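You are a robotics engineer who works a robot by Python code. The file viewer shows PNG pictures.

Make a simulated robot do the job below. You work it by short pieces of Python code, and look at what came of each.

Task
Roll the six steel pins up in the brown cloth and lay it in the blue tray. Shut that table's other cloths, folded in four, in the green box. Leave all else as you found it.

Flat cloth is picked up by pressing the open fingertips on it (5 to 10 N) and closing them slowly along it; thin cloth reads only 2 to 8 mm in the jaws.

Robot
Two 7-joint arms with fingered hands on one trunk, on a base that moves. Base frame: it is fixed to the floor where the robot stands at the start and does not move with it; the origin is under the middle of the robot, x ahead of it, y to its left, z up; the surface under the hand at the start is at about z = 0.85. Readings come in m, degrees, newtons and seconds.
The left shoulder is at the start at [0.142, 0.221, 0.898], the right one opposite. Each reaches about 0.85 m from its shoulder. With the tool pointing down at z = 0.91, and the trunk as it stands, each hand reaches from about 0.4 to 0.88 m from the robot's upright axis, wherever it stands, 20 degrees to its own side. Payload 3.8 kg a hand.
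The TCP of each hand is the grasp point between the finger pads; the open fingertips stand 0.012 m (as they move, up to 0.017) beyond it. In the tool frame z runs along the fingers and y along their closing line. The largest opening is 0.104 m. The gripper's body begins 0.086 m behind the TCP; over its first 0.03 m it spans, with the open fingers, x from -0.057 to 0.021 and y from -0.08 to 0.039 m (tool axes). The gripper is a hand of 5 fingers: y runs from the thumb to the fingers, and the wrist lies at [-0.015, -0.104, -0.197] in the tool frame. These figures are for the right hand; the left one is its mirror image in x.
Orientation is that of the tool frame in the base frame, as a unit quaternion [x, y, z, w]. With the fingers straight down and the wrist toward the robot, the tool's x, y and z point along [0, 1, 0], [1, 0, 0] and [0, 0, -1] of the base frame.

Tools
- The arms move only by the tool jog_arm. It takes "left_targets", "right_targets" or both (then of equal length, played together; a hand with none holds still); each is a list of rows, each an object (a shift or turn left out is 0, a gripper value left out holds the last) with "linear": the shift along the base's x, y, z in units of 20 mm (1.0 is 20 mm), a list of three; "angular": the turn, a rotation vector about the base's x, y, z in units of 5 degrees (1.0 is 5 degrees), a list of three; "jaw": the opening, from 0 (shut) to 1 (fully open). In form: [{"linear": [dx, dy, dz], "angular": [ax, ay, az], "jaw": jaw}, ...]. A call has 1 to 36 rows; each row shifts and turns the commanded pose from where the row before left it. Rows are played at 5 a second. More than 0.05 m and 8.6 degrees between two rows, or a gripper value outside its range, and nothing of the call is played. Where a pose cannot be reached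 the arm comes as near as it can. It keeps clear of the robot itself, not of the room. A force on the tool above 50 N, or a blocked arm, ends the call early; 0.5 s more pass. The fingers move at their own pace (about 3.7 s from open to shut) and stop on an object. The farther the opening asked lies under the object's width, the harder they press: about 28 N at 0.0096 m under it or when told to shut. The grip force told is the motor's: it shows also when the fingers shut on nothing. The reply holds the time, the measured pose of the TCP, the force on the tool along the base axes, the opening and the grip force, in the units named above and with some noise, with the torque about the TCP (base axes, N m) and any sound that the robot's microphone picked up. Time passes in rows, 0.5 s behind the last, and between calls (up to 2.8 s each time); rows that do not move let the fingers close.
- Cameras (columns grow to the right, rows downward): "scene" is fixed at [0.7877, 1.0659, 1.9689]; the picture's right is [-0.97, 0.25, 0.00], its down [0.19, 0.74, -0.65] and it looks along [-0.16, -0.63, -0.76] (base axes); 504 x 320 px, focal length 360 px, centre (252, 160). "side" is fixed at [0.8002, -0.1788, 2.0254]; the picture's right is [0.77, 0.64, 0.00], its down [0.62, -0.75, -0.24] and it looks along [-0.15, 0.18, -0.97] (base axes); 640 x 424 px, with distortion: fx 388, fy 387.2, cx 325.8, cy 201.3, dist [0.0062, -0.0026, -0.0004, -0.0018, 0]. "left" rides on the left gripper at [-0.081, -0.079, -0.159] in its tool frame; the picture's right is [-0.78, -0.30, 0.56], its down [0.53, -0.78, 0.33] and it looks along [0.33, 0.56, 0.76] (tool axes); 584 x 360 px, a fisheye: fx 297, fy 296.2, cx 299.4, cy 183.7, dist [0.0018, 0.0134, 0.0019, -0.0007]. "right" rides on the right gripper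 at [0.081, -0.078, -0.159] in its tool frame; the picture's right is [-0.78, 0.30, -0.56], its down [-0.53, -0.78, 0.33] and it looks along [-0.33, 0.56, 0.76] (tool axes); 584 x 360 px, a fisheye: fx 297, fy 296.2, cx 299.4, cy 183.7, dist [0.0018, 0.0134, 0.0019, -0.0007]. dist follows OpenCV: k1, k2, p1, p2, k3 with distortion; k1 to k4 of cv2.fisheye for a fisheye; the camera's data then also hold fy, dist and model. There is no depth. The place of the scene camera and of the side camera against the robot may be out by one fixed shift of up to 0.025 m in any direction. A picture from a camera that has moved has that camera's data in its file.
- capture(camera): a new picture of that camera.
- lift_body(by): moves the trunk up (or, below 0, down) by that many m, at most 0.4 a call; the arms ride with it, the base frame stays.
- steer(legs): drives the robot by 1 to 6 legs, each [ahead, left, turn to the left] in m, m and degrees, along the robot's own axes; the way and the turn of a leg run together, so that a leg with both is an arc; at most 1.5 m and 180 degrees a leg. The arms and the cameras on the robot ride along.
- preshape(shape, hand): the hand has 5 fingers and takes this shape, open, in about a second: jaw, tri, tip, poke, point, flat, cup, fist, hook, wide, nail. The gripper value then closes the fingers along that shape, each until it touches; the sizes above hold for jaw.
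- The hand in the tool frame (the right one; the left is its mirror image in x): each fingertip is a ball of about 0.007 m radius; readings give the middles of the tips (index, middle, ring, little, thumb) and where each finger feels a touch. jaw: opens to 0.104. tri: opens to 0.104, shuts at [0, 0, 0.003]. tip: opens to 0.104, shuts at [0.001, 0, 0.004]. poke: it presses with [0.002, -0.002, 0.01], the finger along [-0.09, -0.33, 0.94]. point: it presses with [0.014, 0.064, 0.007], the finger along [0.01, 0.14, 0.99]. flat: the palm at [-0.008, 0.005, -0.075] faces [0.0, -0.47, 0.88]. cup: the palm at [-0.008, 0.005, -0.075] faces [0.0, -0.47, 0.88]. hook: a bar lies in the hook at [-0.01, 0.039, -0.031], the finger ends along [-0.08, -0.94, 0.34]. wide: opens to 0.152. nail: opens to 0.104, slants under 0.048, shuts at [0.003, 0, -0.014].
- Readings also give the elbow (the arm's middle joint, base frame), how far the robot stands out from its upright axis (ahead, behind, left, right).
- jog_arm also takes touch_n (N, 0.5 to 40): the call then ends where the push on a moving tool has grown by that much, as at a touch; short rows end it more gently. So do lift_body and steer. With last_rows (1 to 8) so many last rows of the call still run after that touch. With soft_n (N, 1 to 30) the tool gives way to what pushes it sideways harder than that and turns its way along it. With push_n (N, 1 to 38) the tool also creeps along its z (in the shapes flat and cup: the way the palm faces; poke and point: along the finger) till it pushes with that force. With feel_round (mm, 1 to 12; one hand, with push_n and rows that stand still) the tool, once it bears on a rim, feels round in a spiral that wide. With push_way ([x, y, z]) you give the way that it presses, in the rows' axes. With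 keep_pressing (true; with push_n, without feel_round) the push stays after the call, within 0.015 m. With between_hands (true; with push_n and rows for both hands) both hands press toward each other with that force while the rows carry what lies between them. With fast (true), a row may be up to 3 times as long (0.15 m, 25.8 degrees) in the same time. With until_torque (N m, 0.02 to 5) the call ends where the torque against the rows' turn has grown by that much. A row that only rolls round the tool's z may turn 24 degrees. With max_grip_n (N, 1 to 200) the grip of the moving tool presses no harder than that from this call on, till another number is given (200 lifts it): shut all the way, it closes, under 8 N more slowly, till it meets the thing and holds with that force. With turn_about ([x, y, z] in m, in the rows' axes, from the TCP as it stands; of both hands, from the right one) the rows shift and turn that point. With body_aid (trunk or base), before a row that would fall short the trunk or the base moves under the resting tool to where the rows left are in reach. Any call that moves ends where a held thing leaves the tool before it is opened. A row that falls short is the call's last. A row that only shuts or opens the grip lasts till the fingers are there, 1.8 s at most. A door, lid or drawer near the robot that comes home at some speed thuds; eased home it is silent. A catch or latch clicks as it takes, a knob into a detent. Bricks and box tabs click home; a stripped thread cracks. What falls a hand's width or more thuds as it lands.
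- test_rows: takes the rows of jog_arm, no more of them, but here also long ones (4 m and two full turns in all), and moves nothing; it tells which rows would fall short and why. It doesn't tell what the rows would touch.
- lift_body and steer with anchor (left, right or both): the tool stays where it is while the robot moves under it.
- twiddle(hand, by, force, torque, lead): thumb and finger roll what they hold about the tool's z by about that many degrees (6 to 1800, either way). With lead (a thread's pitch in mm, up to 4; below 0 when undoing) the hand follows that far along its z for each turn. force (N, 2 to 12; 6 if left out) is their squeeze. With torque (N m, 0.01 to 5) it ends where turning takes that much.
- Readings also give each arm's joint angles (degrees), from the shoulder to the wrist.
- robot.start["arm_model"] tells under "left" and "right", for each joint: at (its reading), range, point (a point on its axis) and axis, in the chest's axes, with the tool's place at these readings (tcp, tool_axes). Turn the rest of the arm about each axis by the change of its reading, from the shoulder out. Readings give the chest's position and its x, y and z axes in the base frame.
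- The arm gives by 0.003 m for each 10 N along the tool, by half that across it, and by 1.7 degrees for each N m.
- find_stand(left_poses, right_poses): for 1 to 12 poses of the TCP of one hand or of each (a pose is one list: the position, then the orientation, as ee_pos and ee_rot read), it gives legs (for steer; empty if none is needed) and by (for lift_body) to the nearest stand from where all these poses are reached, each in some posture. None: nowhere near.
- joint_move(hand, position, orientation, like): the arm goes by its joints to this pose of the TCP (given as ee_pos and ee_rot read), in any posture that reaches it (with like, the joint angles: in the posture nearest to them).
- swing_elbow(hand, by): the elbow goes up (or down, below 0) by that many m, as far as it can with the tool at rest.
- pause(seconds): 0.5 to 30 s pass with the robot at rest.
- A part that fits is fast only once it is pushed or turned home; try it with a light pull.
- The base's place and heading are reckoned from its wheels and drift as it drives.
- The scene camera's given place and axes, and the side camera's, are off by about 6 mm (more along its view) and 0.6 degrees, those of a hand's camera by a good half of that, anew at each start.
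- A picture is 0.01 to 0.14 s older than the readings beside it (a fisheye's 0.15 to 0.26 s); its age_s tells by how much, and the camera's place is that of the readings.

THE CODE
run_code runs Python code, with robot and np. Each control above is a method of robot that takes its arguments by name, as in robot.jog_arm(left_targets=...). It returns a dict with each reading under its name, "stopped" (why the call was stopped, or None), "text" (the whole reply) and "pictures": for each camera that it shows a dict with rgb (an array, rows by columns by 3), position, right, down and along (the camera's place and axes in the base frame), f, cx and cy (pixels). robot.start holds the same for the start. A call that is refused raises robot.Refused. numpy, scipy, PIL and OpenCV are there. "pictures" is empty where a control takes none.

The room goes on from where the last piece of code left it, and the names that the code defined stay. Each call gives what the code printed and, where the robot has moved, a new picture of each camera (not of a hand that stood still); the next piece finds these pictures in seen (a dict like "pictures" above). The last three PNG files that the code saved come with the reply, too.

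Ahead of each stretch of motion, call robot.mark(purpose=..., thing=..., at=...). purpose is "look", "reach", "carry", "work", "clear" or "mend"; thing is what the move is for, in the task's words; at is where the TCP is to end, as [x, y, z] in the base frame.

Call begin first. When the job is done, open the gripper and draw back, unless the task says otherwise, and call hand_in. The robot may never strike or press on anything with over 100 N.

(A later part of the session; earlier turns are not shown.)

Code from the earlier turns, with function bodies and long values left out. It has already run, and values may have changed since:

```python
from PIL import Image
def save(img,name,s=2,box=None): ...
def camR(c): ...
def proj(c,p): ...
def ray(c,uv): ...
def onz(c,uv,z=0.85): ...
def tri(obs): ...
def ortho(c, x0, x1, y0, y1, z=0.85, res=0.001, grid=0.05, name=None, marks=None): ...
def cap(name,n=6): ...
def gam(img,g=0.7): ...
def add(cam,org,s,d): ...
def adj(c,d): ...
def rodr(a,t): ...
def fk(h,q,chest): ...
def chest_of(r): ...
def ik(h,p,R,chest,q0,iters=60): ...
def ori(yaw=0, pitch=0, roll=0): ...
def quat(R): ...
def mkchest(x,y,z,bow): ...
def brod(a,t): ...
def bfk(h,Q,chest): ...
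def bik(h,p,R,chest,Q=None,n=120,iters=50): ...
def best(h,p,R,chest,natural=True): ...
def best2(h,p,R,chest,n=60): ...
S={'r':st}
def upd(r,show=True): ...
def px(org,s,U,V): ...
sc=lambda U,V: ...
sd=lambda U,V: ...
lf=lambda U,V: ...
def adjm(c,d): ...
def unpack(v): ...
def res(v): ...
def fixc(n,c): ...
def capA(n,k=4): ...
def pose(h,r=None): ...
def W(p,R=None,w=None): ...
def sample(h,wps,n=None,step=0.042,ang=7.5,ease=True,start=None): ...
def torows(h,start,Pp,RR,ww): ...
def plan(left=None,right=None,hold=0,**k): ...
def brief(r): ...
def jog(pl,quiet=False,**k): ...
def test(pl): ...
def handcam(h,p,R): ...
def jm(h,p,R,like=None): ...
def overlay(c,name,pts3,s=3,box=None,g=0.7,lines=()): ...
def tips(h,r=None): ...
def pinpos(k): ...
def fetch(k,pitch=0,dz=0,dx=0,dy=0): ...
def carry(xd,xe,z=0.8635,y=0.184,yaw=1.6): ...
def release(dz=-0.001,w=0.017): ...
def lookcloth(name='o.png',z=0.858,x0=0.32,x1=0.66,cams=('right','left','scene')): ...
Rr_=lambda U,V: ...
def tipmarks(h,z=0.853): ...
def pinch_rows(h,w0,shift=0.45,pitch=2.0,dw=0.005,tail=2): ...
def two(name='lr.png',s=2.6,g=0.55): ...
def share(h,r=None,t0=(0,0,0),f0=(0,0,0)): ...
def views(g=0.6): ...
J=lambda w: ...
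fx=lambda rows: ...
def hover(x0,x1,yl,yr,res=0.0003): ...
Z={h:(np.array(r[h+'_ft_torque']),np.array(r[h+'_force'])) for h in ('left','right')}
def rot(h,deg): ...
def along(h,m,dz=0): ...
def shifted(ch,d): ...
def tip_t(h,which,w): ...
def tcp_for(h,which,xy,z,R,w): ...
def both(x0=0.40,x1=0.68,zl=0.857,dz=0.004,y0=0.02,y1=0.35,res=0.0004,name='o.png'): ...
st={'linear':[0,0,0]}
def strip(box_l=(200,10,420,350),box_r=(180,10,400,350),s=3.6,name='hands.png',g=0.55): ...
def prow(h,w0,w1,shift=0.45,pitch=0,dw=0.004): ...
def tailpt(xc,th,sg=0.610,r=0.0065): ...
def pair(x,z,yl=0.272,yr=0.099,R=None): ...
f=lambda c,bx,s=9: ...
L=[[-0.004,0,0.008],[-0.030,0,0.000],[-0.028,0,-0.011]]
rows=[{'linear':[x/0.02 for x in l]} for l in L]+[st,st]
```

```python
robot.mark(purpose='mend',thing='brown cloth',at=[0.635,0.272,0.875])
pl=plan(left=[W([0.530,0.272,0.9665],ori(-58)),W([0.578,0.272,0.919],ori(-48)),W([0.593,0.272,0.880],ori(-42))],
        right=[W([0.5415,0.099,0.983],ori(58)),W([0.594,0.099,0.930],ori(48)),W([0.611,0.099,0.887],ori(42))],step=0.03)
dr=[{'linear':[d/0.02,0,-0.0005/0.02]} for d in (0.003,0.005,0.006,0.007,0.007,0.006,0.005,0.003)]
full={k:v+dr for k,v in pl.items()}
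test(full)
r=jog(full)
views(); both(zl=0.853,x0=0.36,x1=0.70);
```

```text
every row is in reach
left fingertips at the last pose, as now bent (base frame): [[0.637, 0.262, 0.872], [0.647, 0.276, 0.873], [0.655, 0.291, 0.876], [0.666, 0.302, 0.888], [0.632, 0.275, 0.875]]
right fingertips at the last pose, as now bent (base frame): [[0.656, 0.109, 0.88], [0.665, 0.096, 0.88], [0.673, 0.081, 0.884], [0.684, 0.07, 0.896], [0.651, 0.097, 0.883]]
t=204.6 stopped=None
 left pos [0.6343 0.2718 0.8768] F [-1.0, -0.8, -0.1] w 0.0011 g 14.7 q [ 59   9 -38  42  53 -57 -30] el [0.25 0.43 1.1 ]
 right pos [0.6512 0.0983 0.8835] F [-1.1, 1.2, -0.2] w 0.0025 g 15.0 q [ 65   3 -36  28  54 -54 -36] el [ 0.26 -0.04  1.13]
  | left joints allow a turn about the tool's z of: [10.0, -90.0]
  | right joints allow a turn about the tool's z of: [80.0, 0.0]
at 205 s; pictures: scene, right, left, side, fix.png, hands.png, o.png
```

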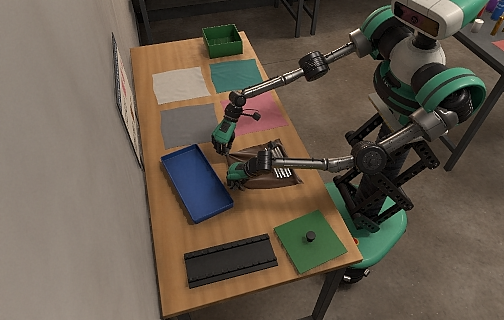

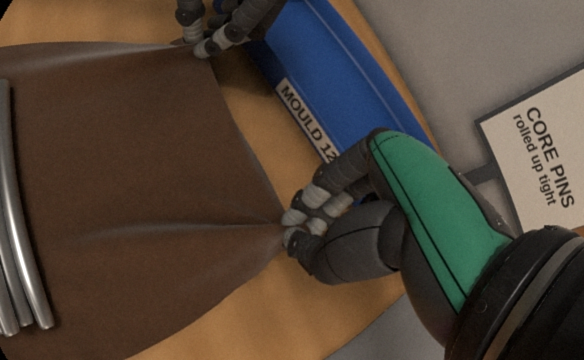

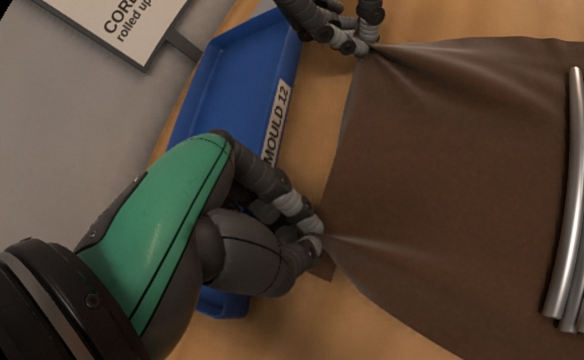

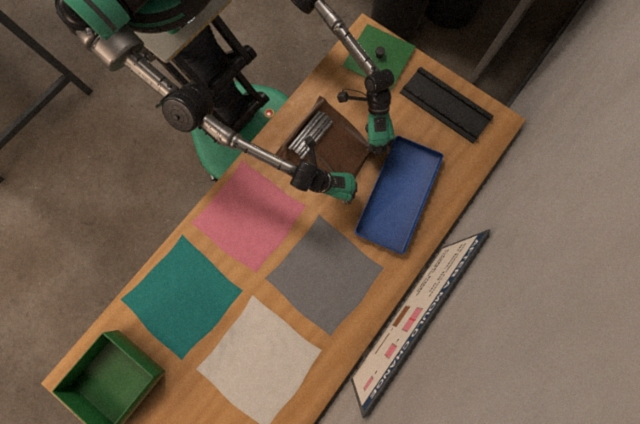

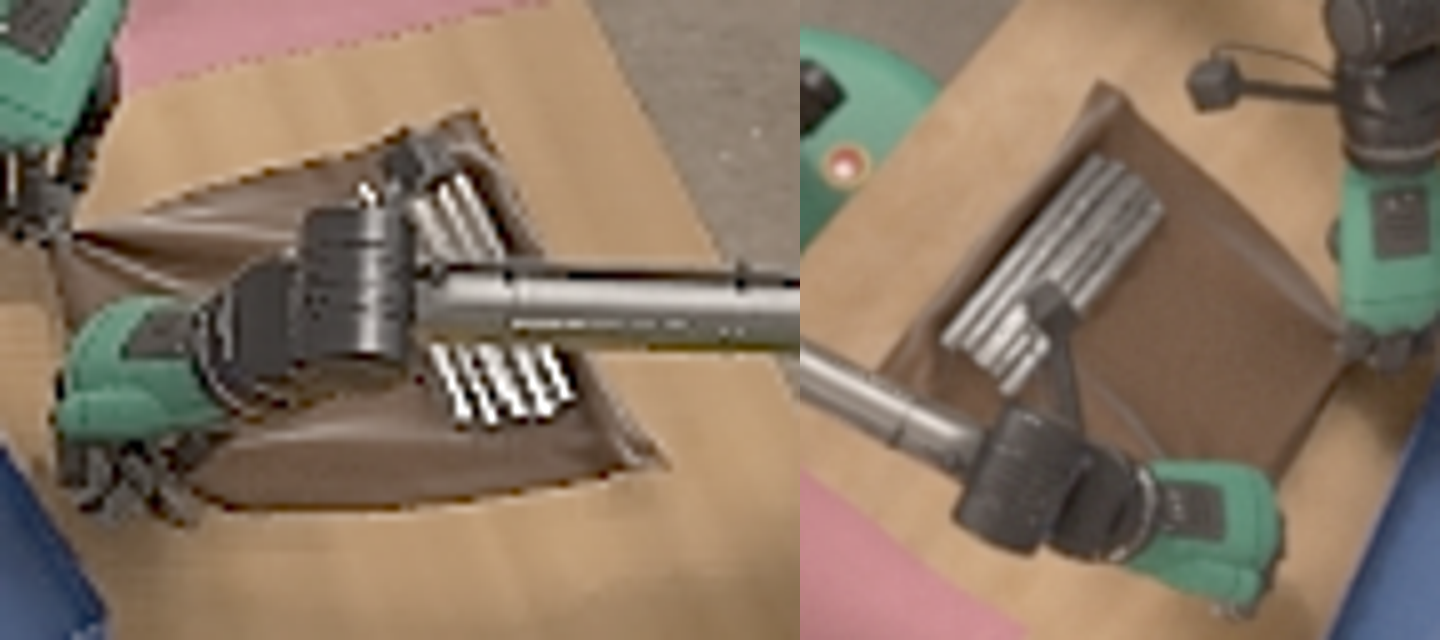

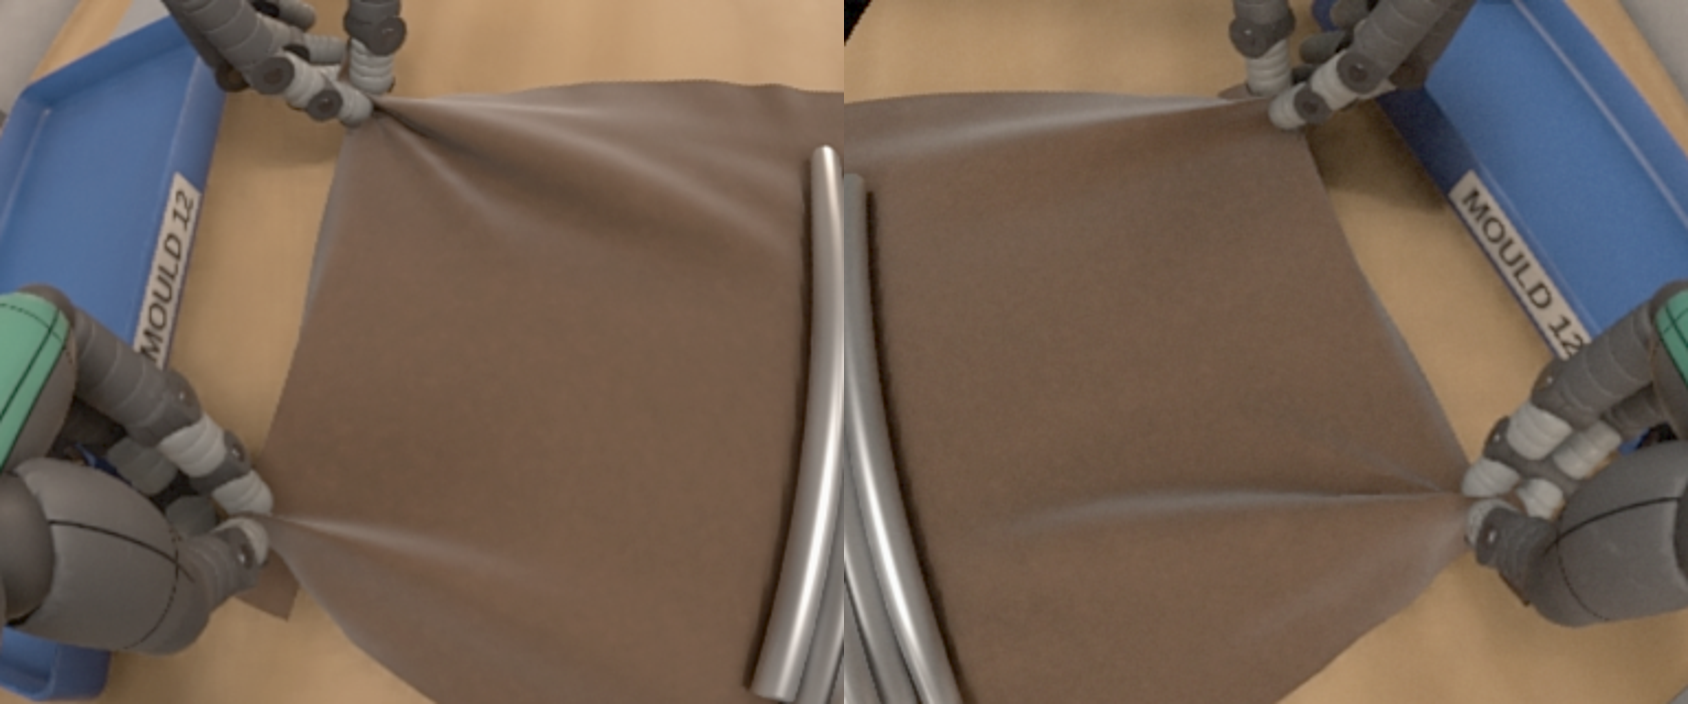

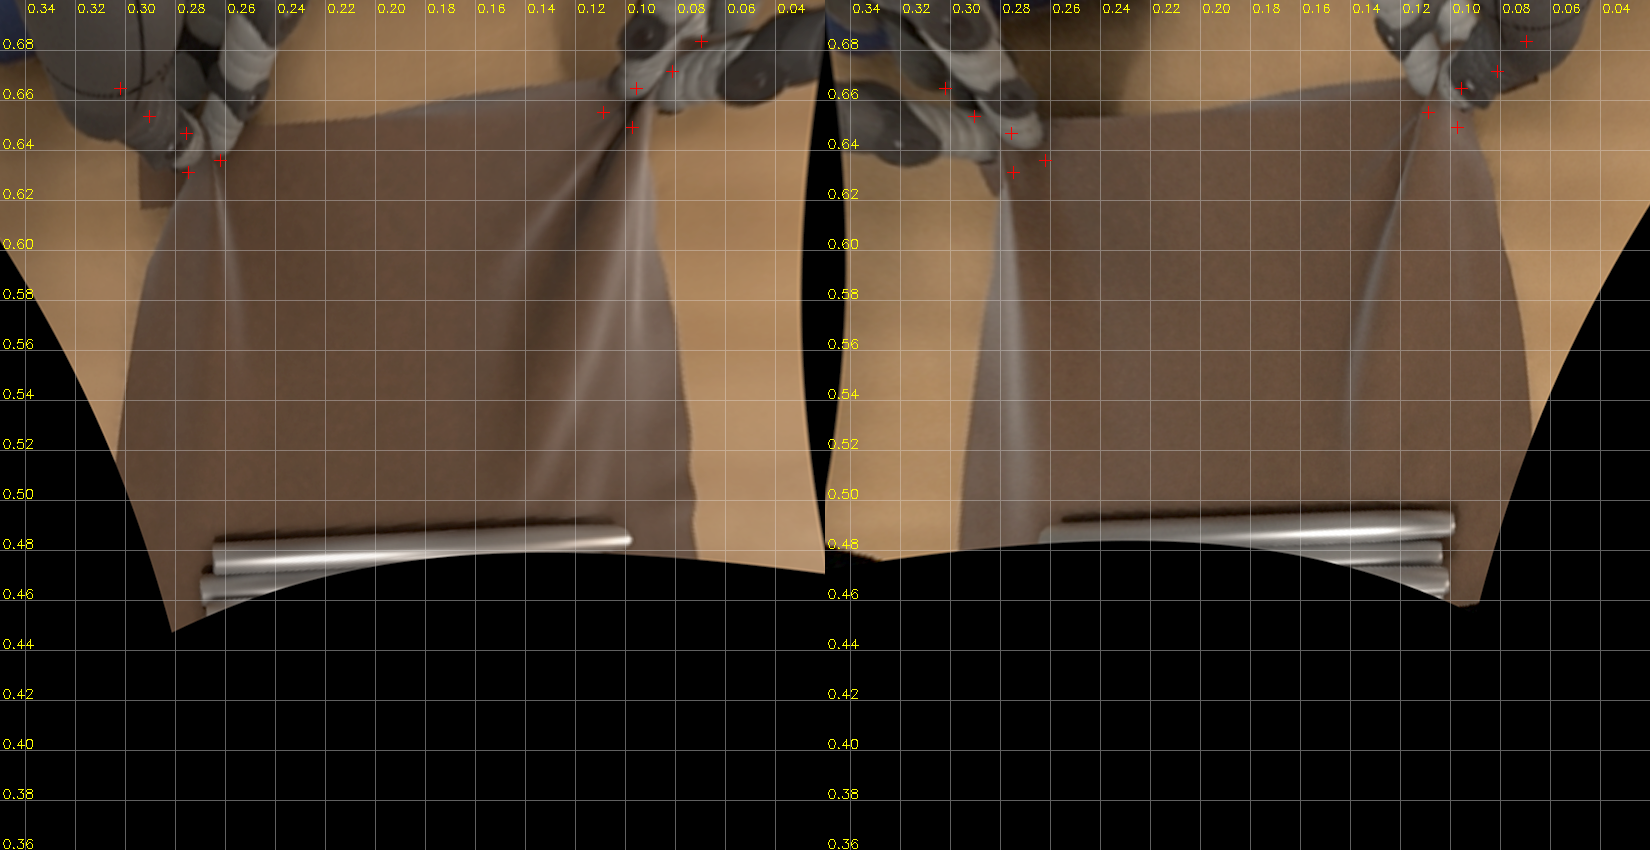

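```python
l0=pose('left')[0]; r0=pose('right')[0]
robot.mark(purpose='clear',thing='brown cloth',at=[0.55,0.33,0.95])
r=jog(plan(left=[W(l0+[-0.008,0,0.006],None,0.025)],right=[W(r0+[-0.008,0,0.002],None,0.025)],n=2,hold=1))
pl=plan(left=[W(l0+[-0.015,0.005,0.035],None,0.04),W([0.52,0.37,0.96],ori(-55))],right=[W(r0+[-0.015,0,0.035],None,0.09),W([0.53,0.15,0.94],ori(12)),W([0.456,0.183,0.915],ori(2.5,0))])
robot.mark(purpose='reach',thing='steel pins',at=[0.456,0.183,0.915])
r=jog(pl)
views(); both(zl=0.856,x0=0.36,x1=0.70);
```

```text
t=205.7 stopped=None
 left pos [0.6268 0.2724 0.8821] F [0.3, 0.0, 0.8] w 0.0256 g 0.0 q [ 57  11 -38  48  52 -59 -28] el [0.24 0.44 1.09]
 right pos [0.6442 0.0991 0.8852] F [0.5, 0.1, -0.3] w 0.0250 g 0.1 q [ 62   6 -37  36  53 -56 -32] el [ 0.26 -0.05  1.12]
  | left joints allow a turn about the tool's z of: [20.0, -90.0]
  | right joints allow a turn about the tool's z of: [80.0, -10.0]
t=208.0 stopped=None
 left pos [0.5208 0.3698 0.9606] F [0.3, -0.4, 0.5] w 0.0394 g 0.0 q [ 42  37 -29  88  68 -76 -32] el [0.17 0.57 1.08]
 right pos [0.456  0.1822 0.9156] F [0.3, 0.0, -0.2] w 0.0910 g 0.0 q [ 36  14 -50 103   7 -88  49] el [ 0.17 -0.09  1.01]
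  | left joints allow a turn about the tool's z of: [80.0, -120.0]
  | right joints allow a turn about the tool's z of: [60.0, -160.0]
at 208 s; pictures: scene, right, left, side, fix.png, hands.png, o.png
```

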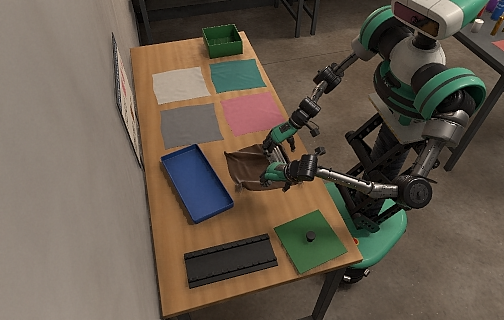

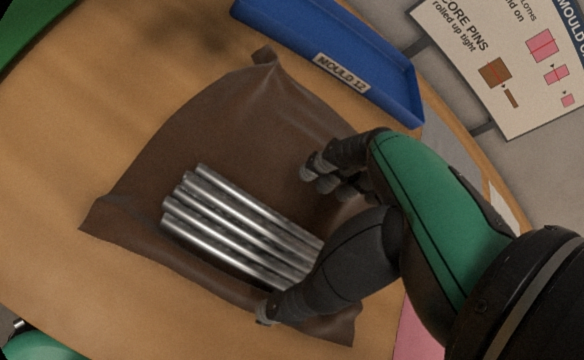

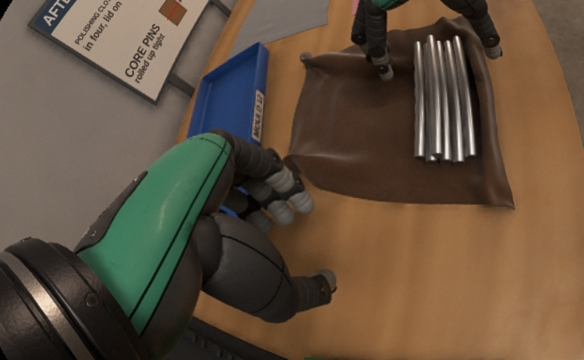

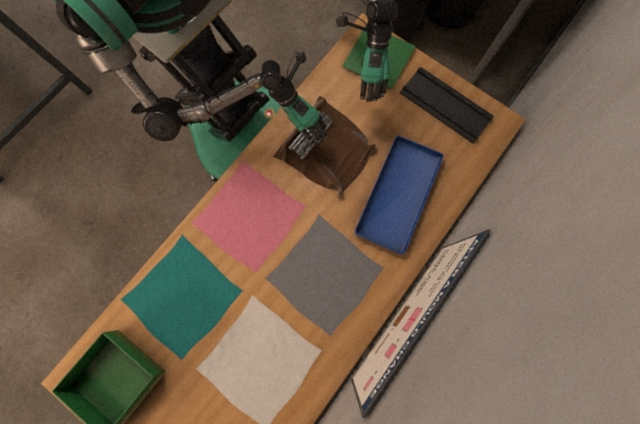

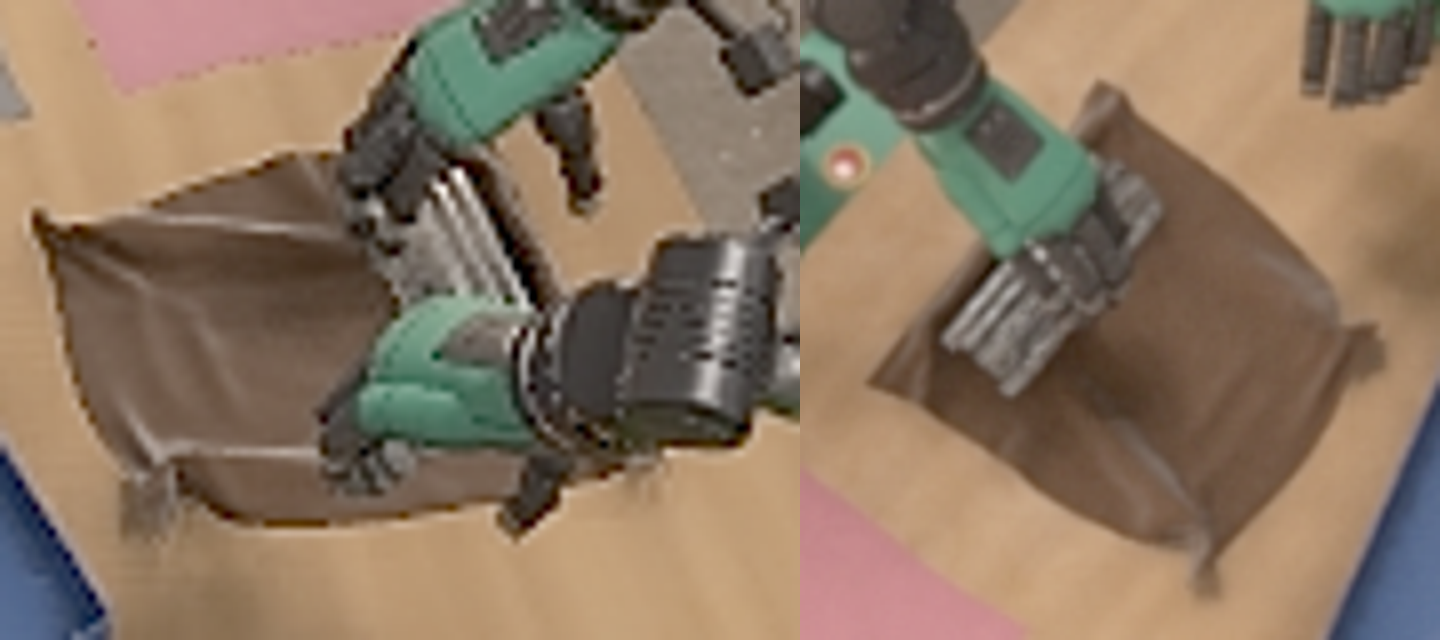

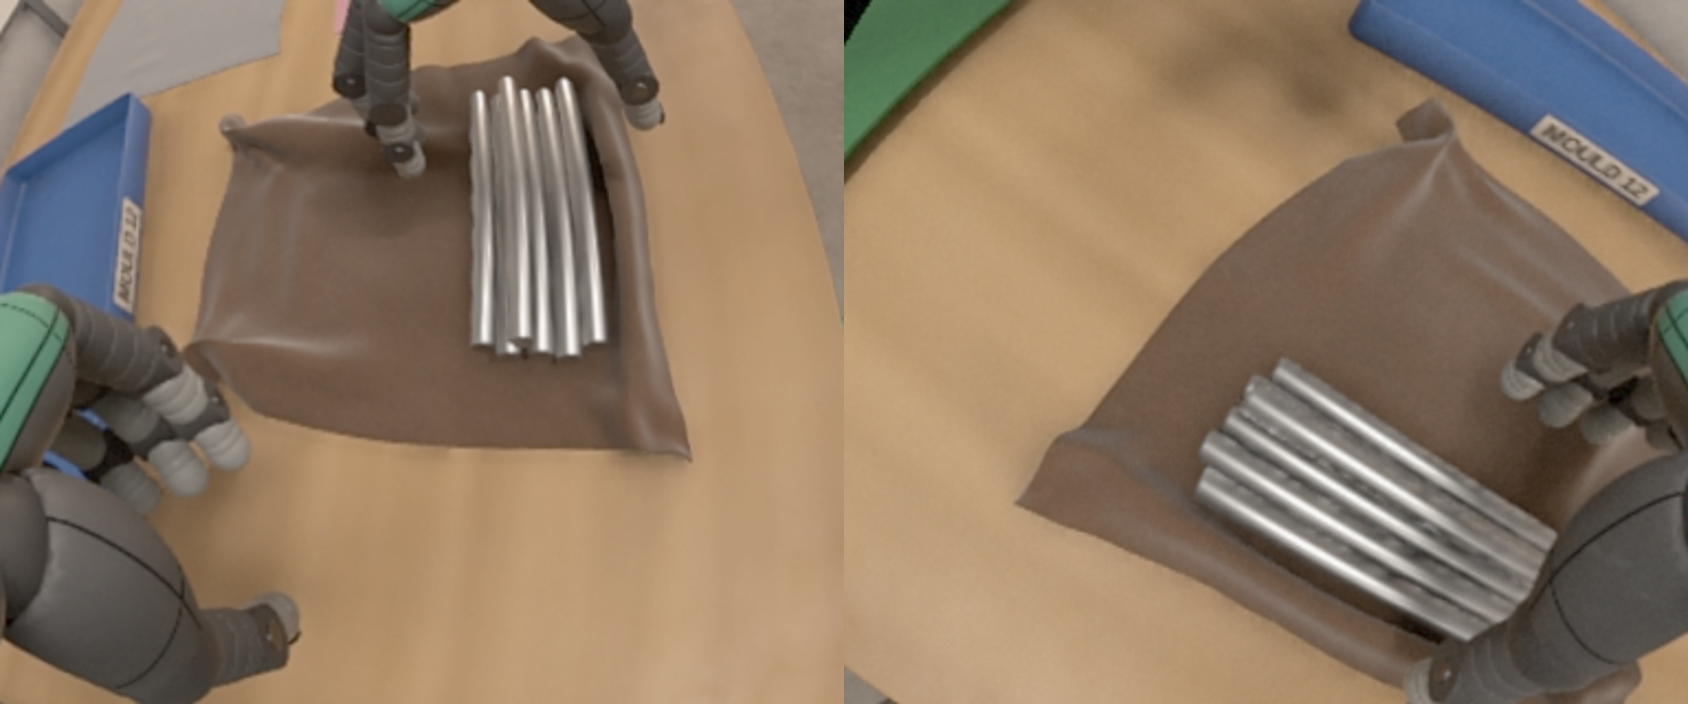

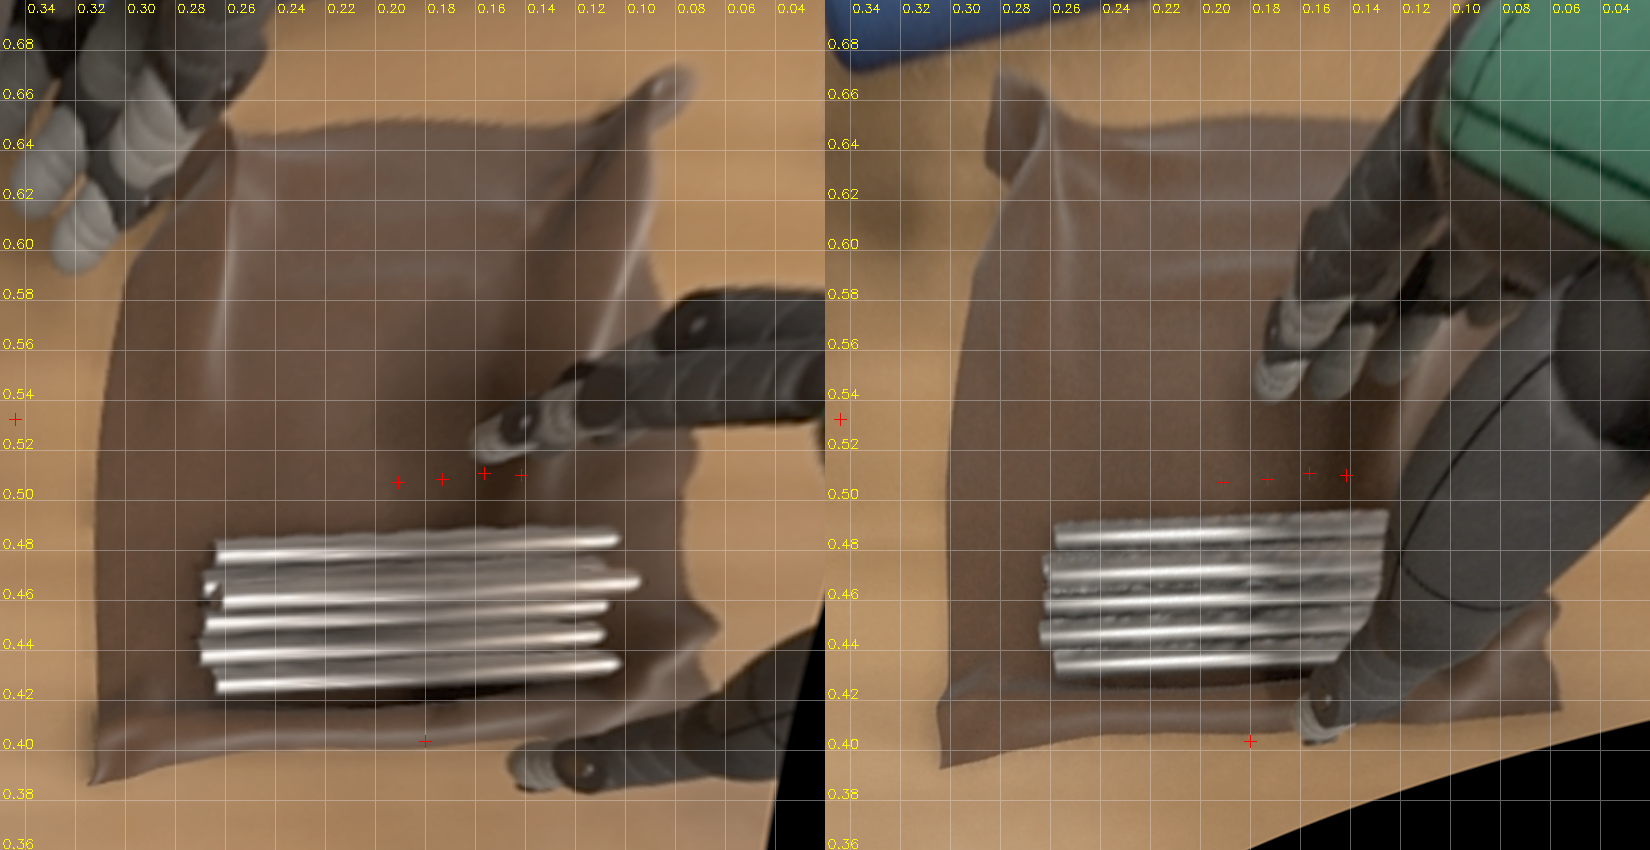

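```python
Z['right']=(np.array(S['r']['right_ft_torque']),np.array(S['r']['right_force']))
robot.mark(purpose='work',thing='steel pins',at=[0.461,0.182,0.867])
Rv=ori(2.4,1)
r=jog(plan(right=[W([0.452,0.1815,0.885],Rv,0.091),W([0.452,0.1815,0.8675],Rv)],step=0.02))
r=jog(dict(right_targets=prow('right',0.091,0.068,shift=0.38,dw=0.006)+[{'linear':[0,0,0],'jaw':J(0.058)},st,st]),max_grip_n=7)
print(tips('right').round(4))
def lr(box_l=(330,0,520,200),box_r=(130,110,400,350),sl=5,sr=4,name='hands.png',g=0.55):
    a,b=capA('left',4),capA('right',4)
    f=lambda c,bx,s: np.array(Image.fromarray(gam(c['rgb'],g)).crop(bx).resize((int((bx[2]-bx[0])*s),int((bx[3]-bx[1])*s)),Image.BICUBIC))
    A,B=f(a,box_l,sl),f(b,box_r,sr); H=max(len(A),len(B)); pad=lambda x: np.pad(x,((0,H-len(x)),(0,0),(0,0)))
    Image.fromarray(np.hstack([pad(A),pad(B)])).save(name); return a,b
lr((360,0,530,200),(120,110,380,350),4.8,4);
```

```text
t=209.3 stopped=None
 left pos [0.5205 0.3693 0.96  ] F [0.1, -0.1, 0.3] w 0.0394 g 0.1 q [ 42  37 -29  88  68 -76 -32] el [0.17 0.57 1.08]
 right pos [0.4518 0.1821 0.867 ] F [0.5, 0.2, 0.0] w 0.0915 g 0.0 q [ 32  15 -52 100   3 -81  51] el [ 0.15 -0.09  1.  ]
  | right joints allow a turn about the tool's z of: [70.0, -160.0]
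t=212.2 stopped=None
 left pos [0.5205 0.3693 0.96  ] F [0.3, 0.1, 0.4] w 0.0394 g 0.2 q [ 42  37 -29  88  68 -76 -32] el [0.17 0.57 1.08]
 right pos [0.4611 0.1827 0.8677] F [1.4, 0.4, 0.8] w 0.0589 g 0.0 q [ 33  15 -53  98   4 -80  52] el [ 0.16 -0.09  1.01]
  | left_mean force: [0.31, 0.14, 0.58]
  | right_mean force: [0.78, 0.23, 0.91]
  | right_touch: [[0.0058, 0.0311, 0.0067], [-0.0111, 0.0297, 0.0054], -, -, -]
  | right joints allow a turn about the tool's z of: [80.0, -150.0]
[[0.4985 0.1904 0.864 ]
 [0.4974 0.1734 0.8649]
 [0.4992 0.1574 0.8683]
 [0.5006 0.1415 0.8809]
 [0.4229 0.1809 0.8637]]
at 212 s; pictures: scene, right, side, hands.png
```

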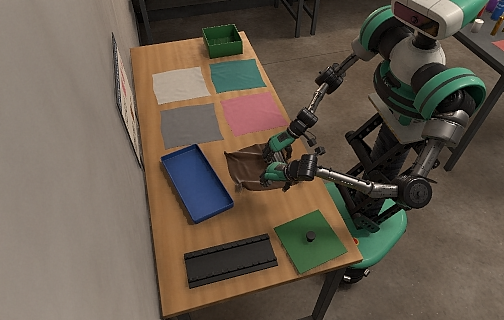

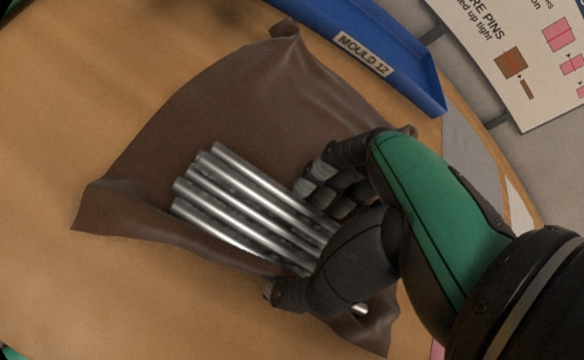

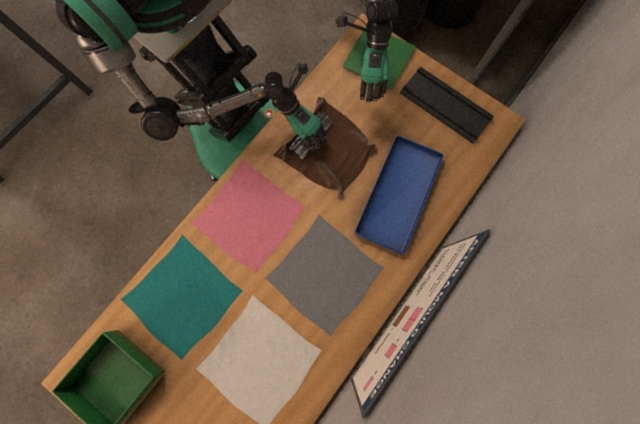

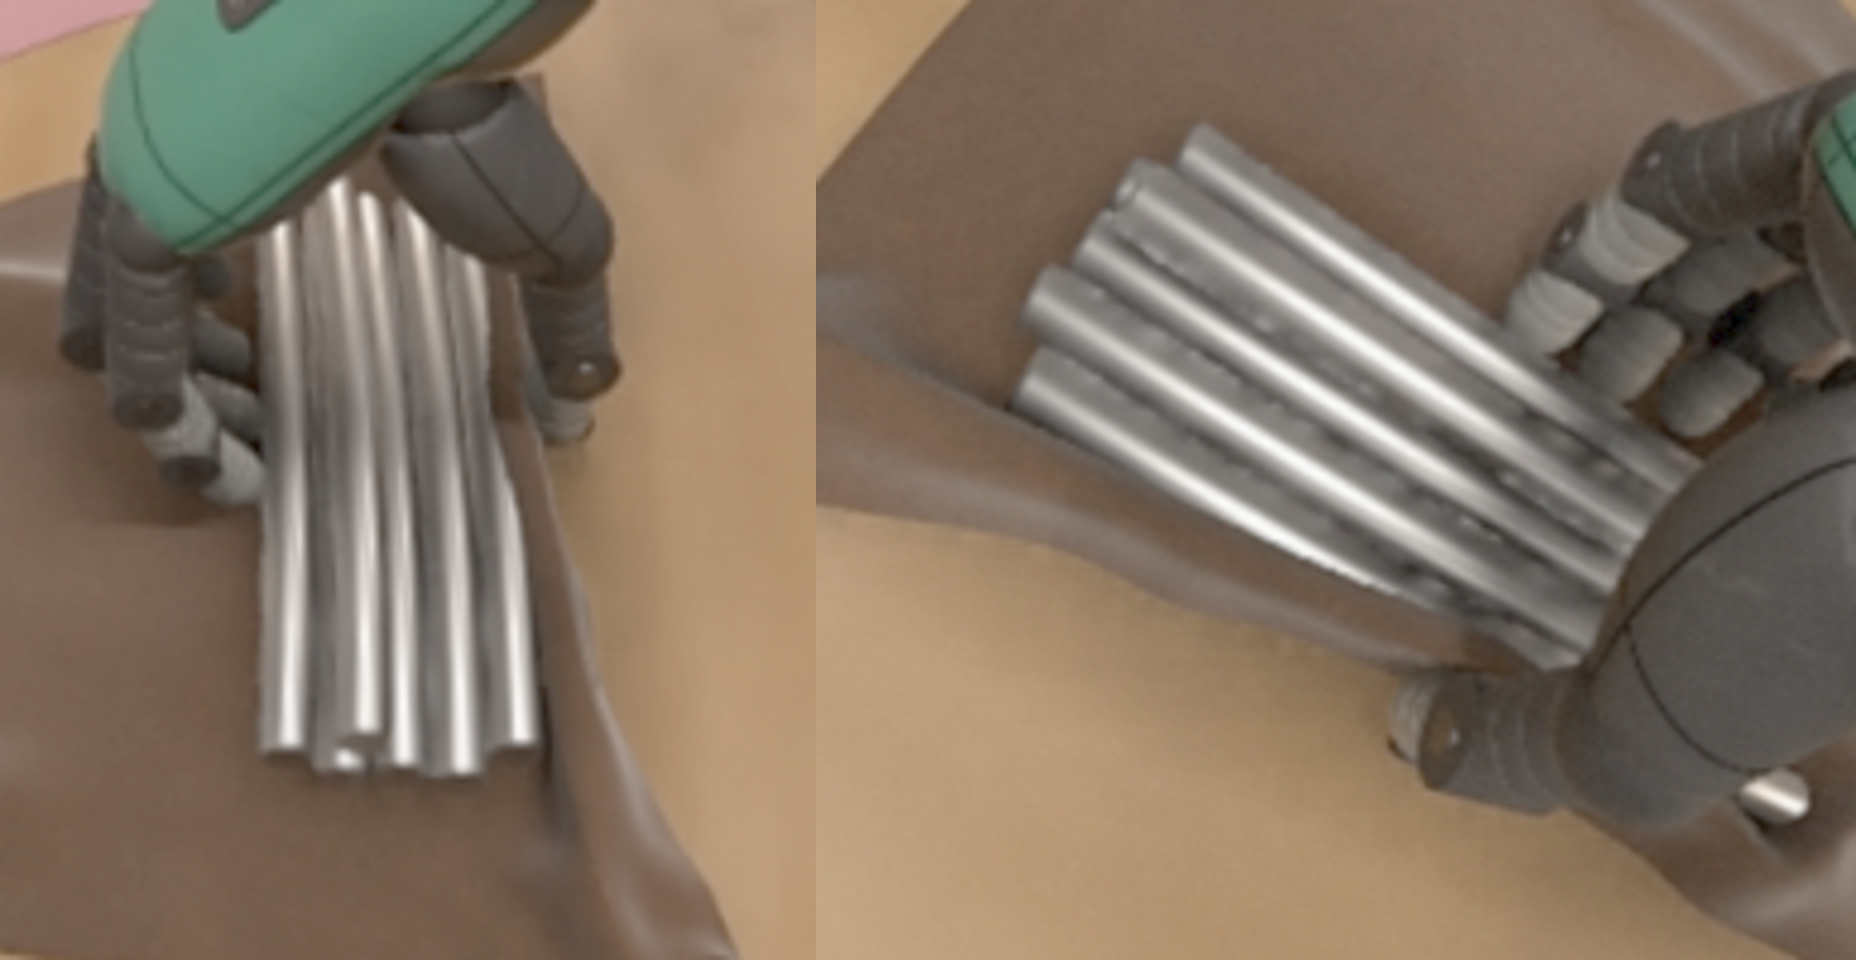

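```python
r=jog(dict(right_targets=[{'linear':along('right',0.001,-0.001),'jaw':0.0},st]),max_grip_n=7)
print(tips('right').round(4), r['right_fingertips'])
lr((360,0,530,200),(120,110,380,350),4.8,4);
```

```text
t=213.1 stopped=None
 left pos [0.5202 0.3693 0.9601] F [0.1, 0.2, 0.6] w 0.0394 g 0.1 q [ 42  37 -29  88  68 -76 -32] el [0.17 0.57 1.08]
 right pos [0.4609 0.1829 0.8675] F [-0.3, 0.1, 3.1] w 0.0569 g 5.1 q [ 33  15 -53  98   4 -80  51] el [ 0.16 -0.09  1.01]
  | right_touch: [[0.0054, 0.0306, 0.0058], [-0.0114, 0.0307, 0.0052], [-0.027, 0.029, 0.0039], -, -]
  | right joints allow a turn about the tool's z of: [80.0, -150.0]
[[0.4974 0.1896 0.8639]
 [0.4972 0.1736 0.8647]
 [0.4946 0.1567 0.8682]
 [0.4955 0.1414 0.8796]
 [0.4261 0.1813 0.8645]] [[0.0053, 0.0367, 0.0041], [-0.0107, 0.0359, 0.0033], [-0.0275, 0.0326, -0.0002], [-0.0429, 0.0331, -0.0116], [-0.0002, -0.0349, 0.0026]]
at 213 s; pictures: scene, side, hands.png
```

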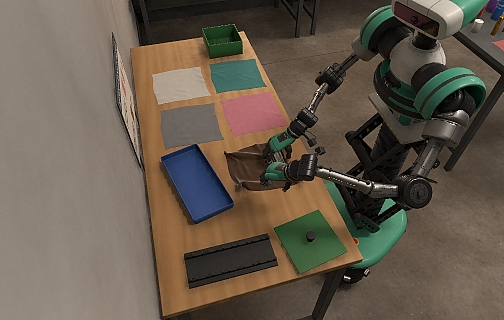

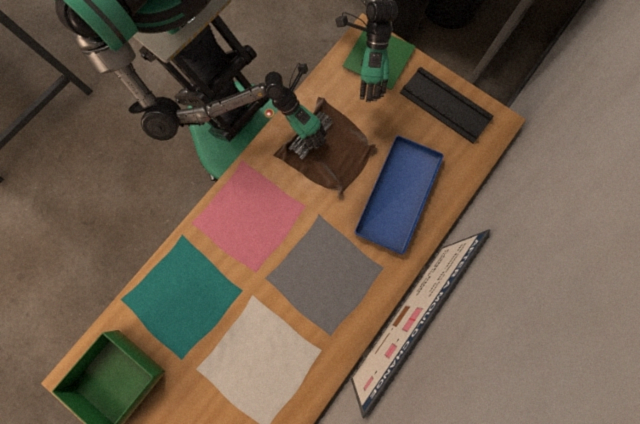

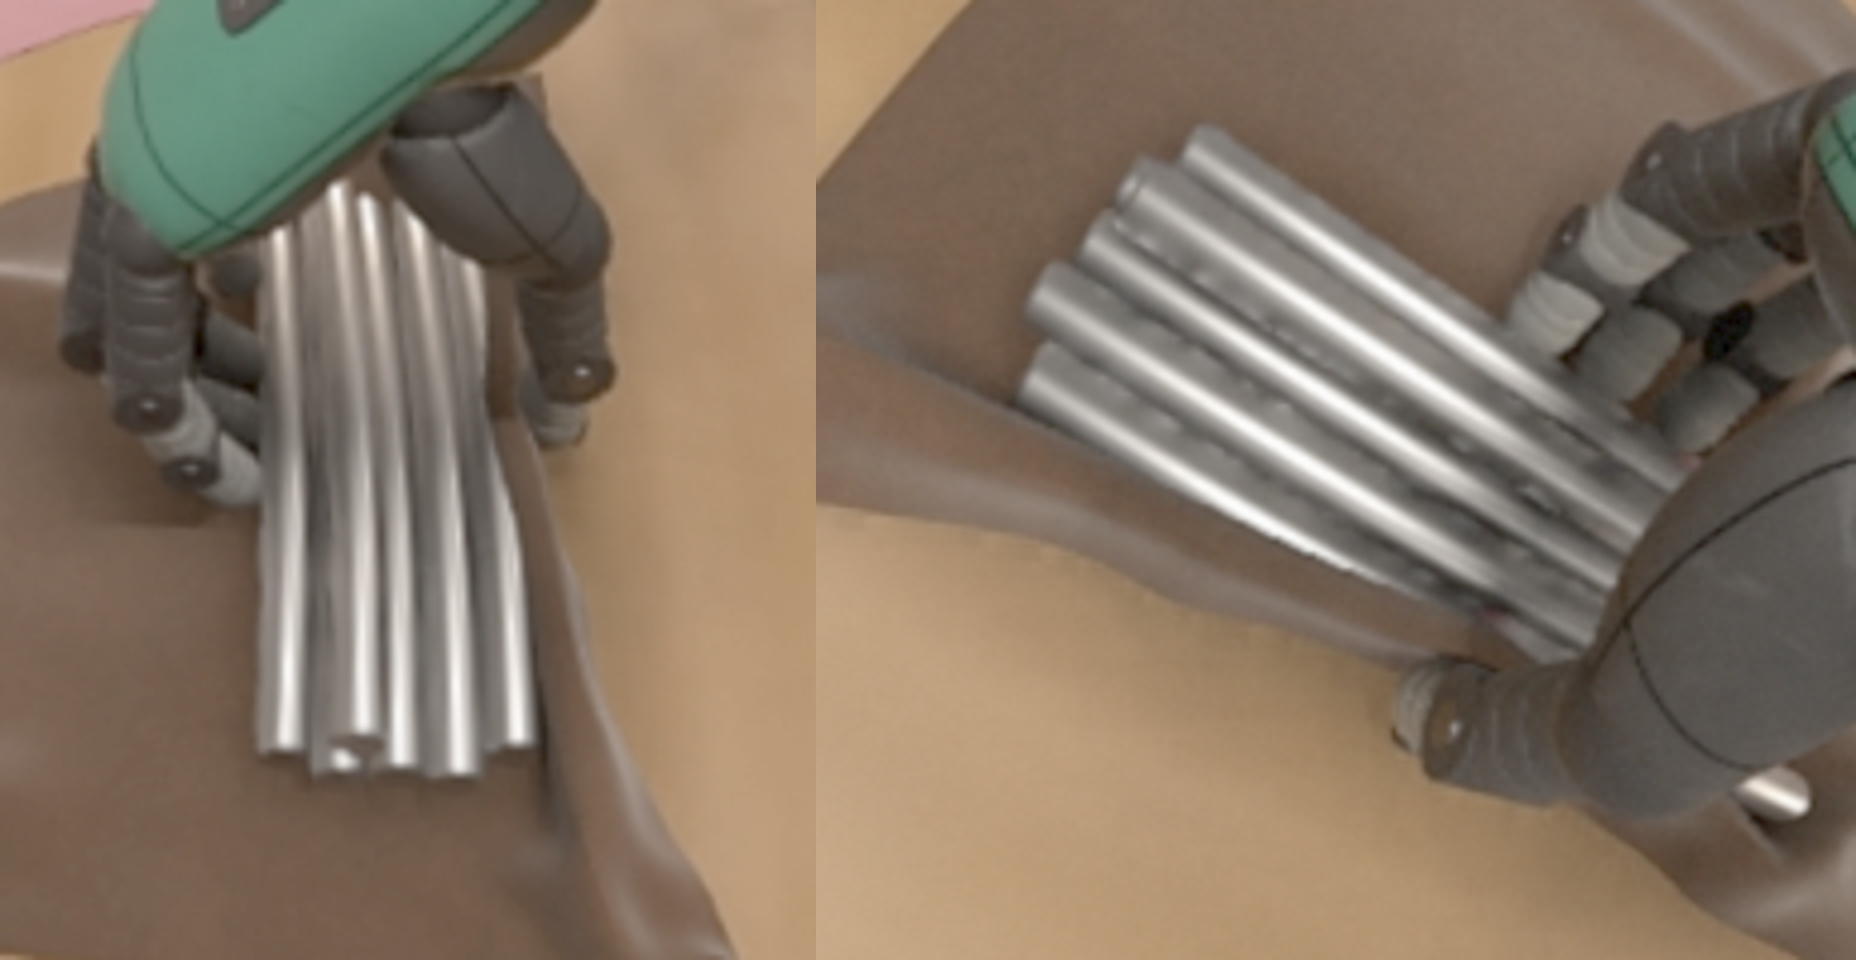

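```python
P2=np.array([0.4495,0.859]); Fc=np.array([0.4975,0.8643])
def arc(al,rad=0.0):
    psi=0
    for _ in range(5):
        be=13+0.94*al+0.53*psi
        T=P2+(0.012)*np.array([-np.cos(np.radians(al)),np.sin(np.radians(al))])+(0.0133-rad)*np.array([-np.cos(np.radians(be)),np.sin(np.radians(be))])
        psi=np.degrees(np.arctan2(T[1]-Fc[1],Fc[0]-T[0]))+2
    return T
def handpose(T,F,y=0.1825,yaw=2.4):
    d=np.linalg.norm(F-T); pit=np.degrees(np.arctan2(F[1]-T[1],F[0]-T[0]))+np.degrees(0.001/d)
    R=ori(yaw,pit); m=(T+F)/2; p=np.array([m[0],y,m[1]])-R[:,2]*0.0032-R[:,1]*0.0007
    return p,R,d-0.0145,pit
for al in (0,15,30,45,60,75,90,105): print(al,arc(al).round(4),[np.round(v,4) for i,v in enumerate(handpose(arc(al),Fc)) if i!=1])
def exact(h,seq):
    return torows(h,pose(h),[s[0] for s in seq],[s[1] for s in seq],[s[2] for s in seq])
p,R,w,_=handpose(arc(0),Fc)
seq=[(p,R,0.062),(p,R,0.062),(p,R,0.0)]
for al in (5,12,20,28,36,44):
    p,R,w,_=handpose(arc(al),Fc); seq.append((p,R,0.0))
r=jog(dict(right_targets=exact('right',seq)),max_grip_n=8)
print(tips('right').round(4), r['right_fingertips'])
lr((360,0,530,200),(120,110,380,350),4.8,4);
```

```text
0 [0.4245 0.862 ] [array([0.4602, 0.1825, 0.8663]), np.float64(0.0585), np.float64(2.5777)]
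15 [0.4264 0.8688] [array([0.4614, 0.1825, 0.8698]), np.float64(0.0567), np.float64(-2.7924)]
30 [0.43   0.8747] [array([0.4635, 0.1825, 0.8728]), np.float64(0.0538), np.float64(-7.933)]
45 [0.4351 0.8794] [array([0.4663, 0.1825, 0.8751]), np.float64(0.0497), np.float64(-12.7052)]
60 [0.4412 0.8825] [array([0.4696, 0.1825, 0.8767]), np.float64(0.0447), np.float64(-16.9287)]
75 [0.4478 0.8838] [array([0.4731, 0.1825, 0.8773]), np.float64(0.0389), np.float64(-20.357)]
90 [0.4543 0.8834] [array([0.4765, 0.1825, 0.8771]), np.float64(0.0327), np.float64(-22.6437)]
105 [0.4604 0.8814] [array([0.4796, 0.1825, 0.8761]), np.float64(0.0263), np.float64(-23.3035)]
t=222.7 stopped=None
 left pos [0.5207 0.3693 0.9599] F [0.2, 0.2, 0.7] w 0.0394 g 0.0 q [ 42  37 -29  88  68 -76 -32] el [0.17 0.57 1.08]
 right pos [0.4673 0.1816 0.8736] F [2.7, 0.3, 0.5] w 0.0409 g 4.9 q [ 39  10 -48  88  16 -88  44] el [ 0.18 -0.07  1.02]
  | right_touch: [[0.0056, 0.0248, 0.0063], [-0.0115, 0.0253, 0.0071], -, -, -]
  | right joints allow a turn about the tool's z of: [70.0, -110.0]
[[0.495  0.1894 0.8632]
 [0.4963 0.1726 0.8626]
 [0.499  0.1549 0.8662]
 [0.4992 0.1398 0.8794]
 [0.4445 0.1813 0.876 ]] [[0.0067, 0.0296, 0.0041], [-0.0101, 0.0303, 0.0046], [-0.0279, 0.0315, 0.0006], [-0.043, 0.0283, -0.0122], [0.0006, -0.0228, 0.0026]]
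at 223 s; pictures: scene, right, side, hands.png
```

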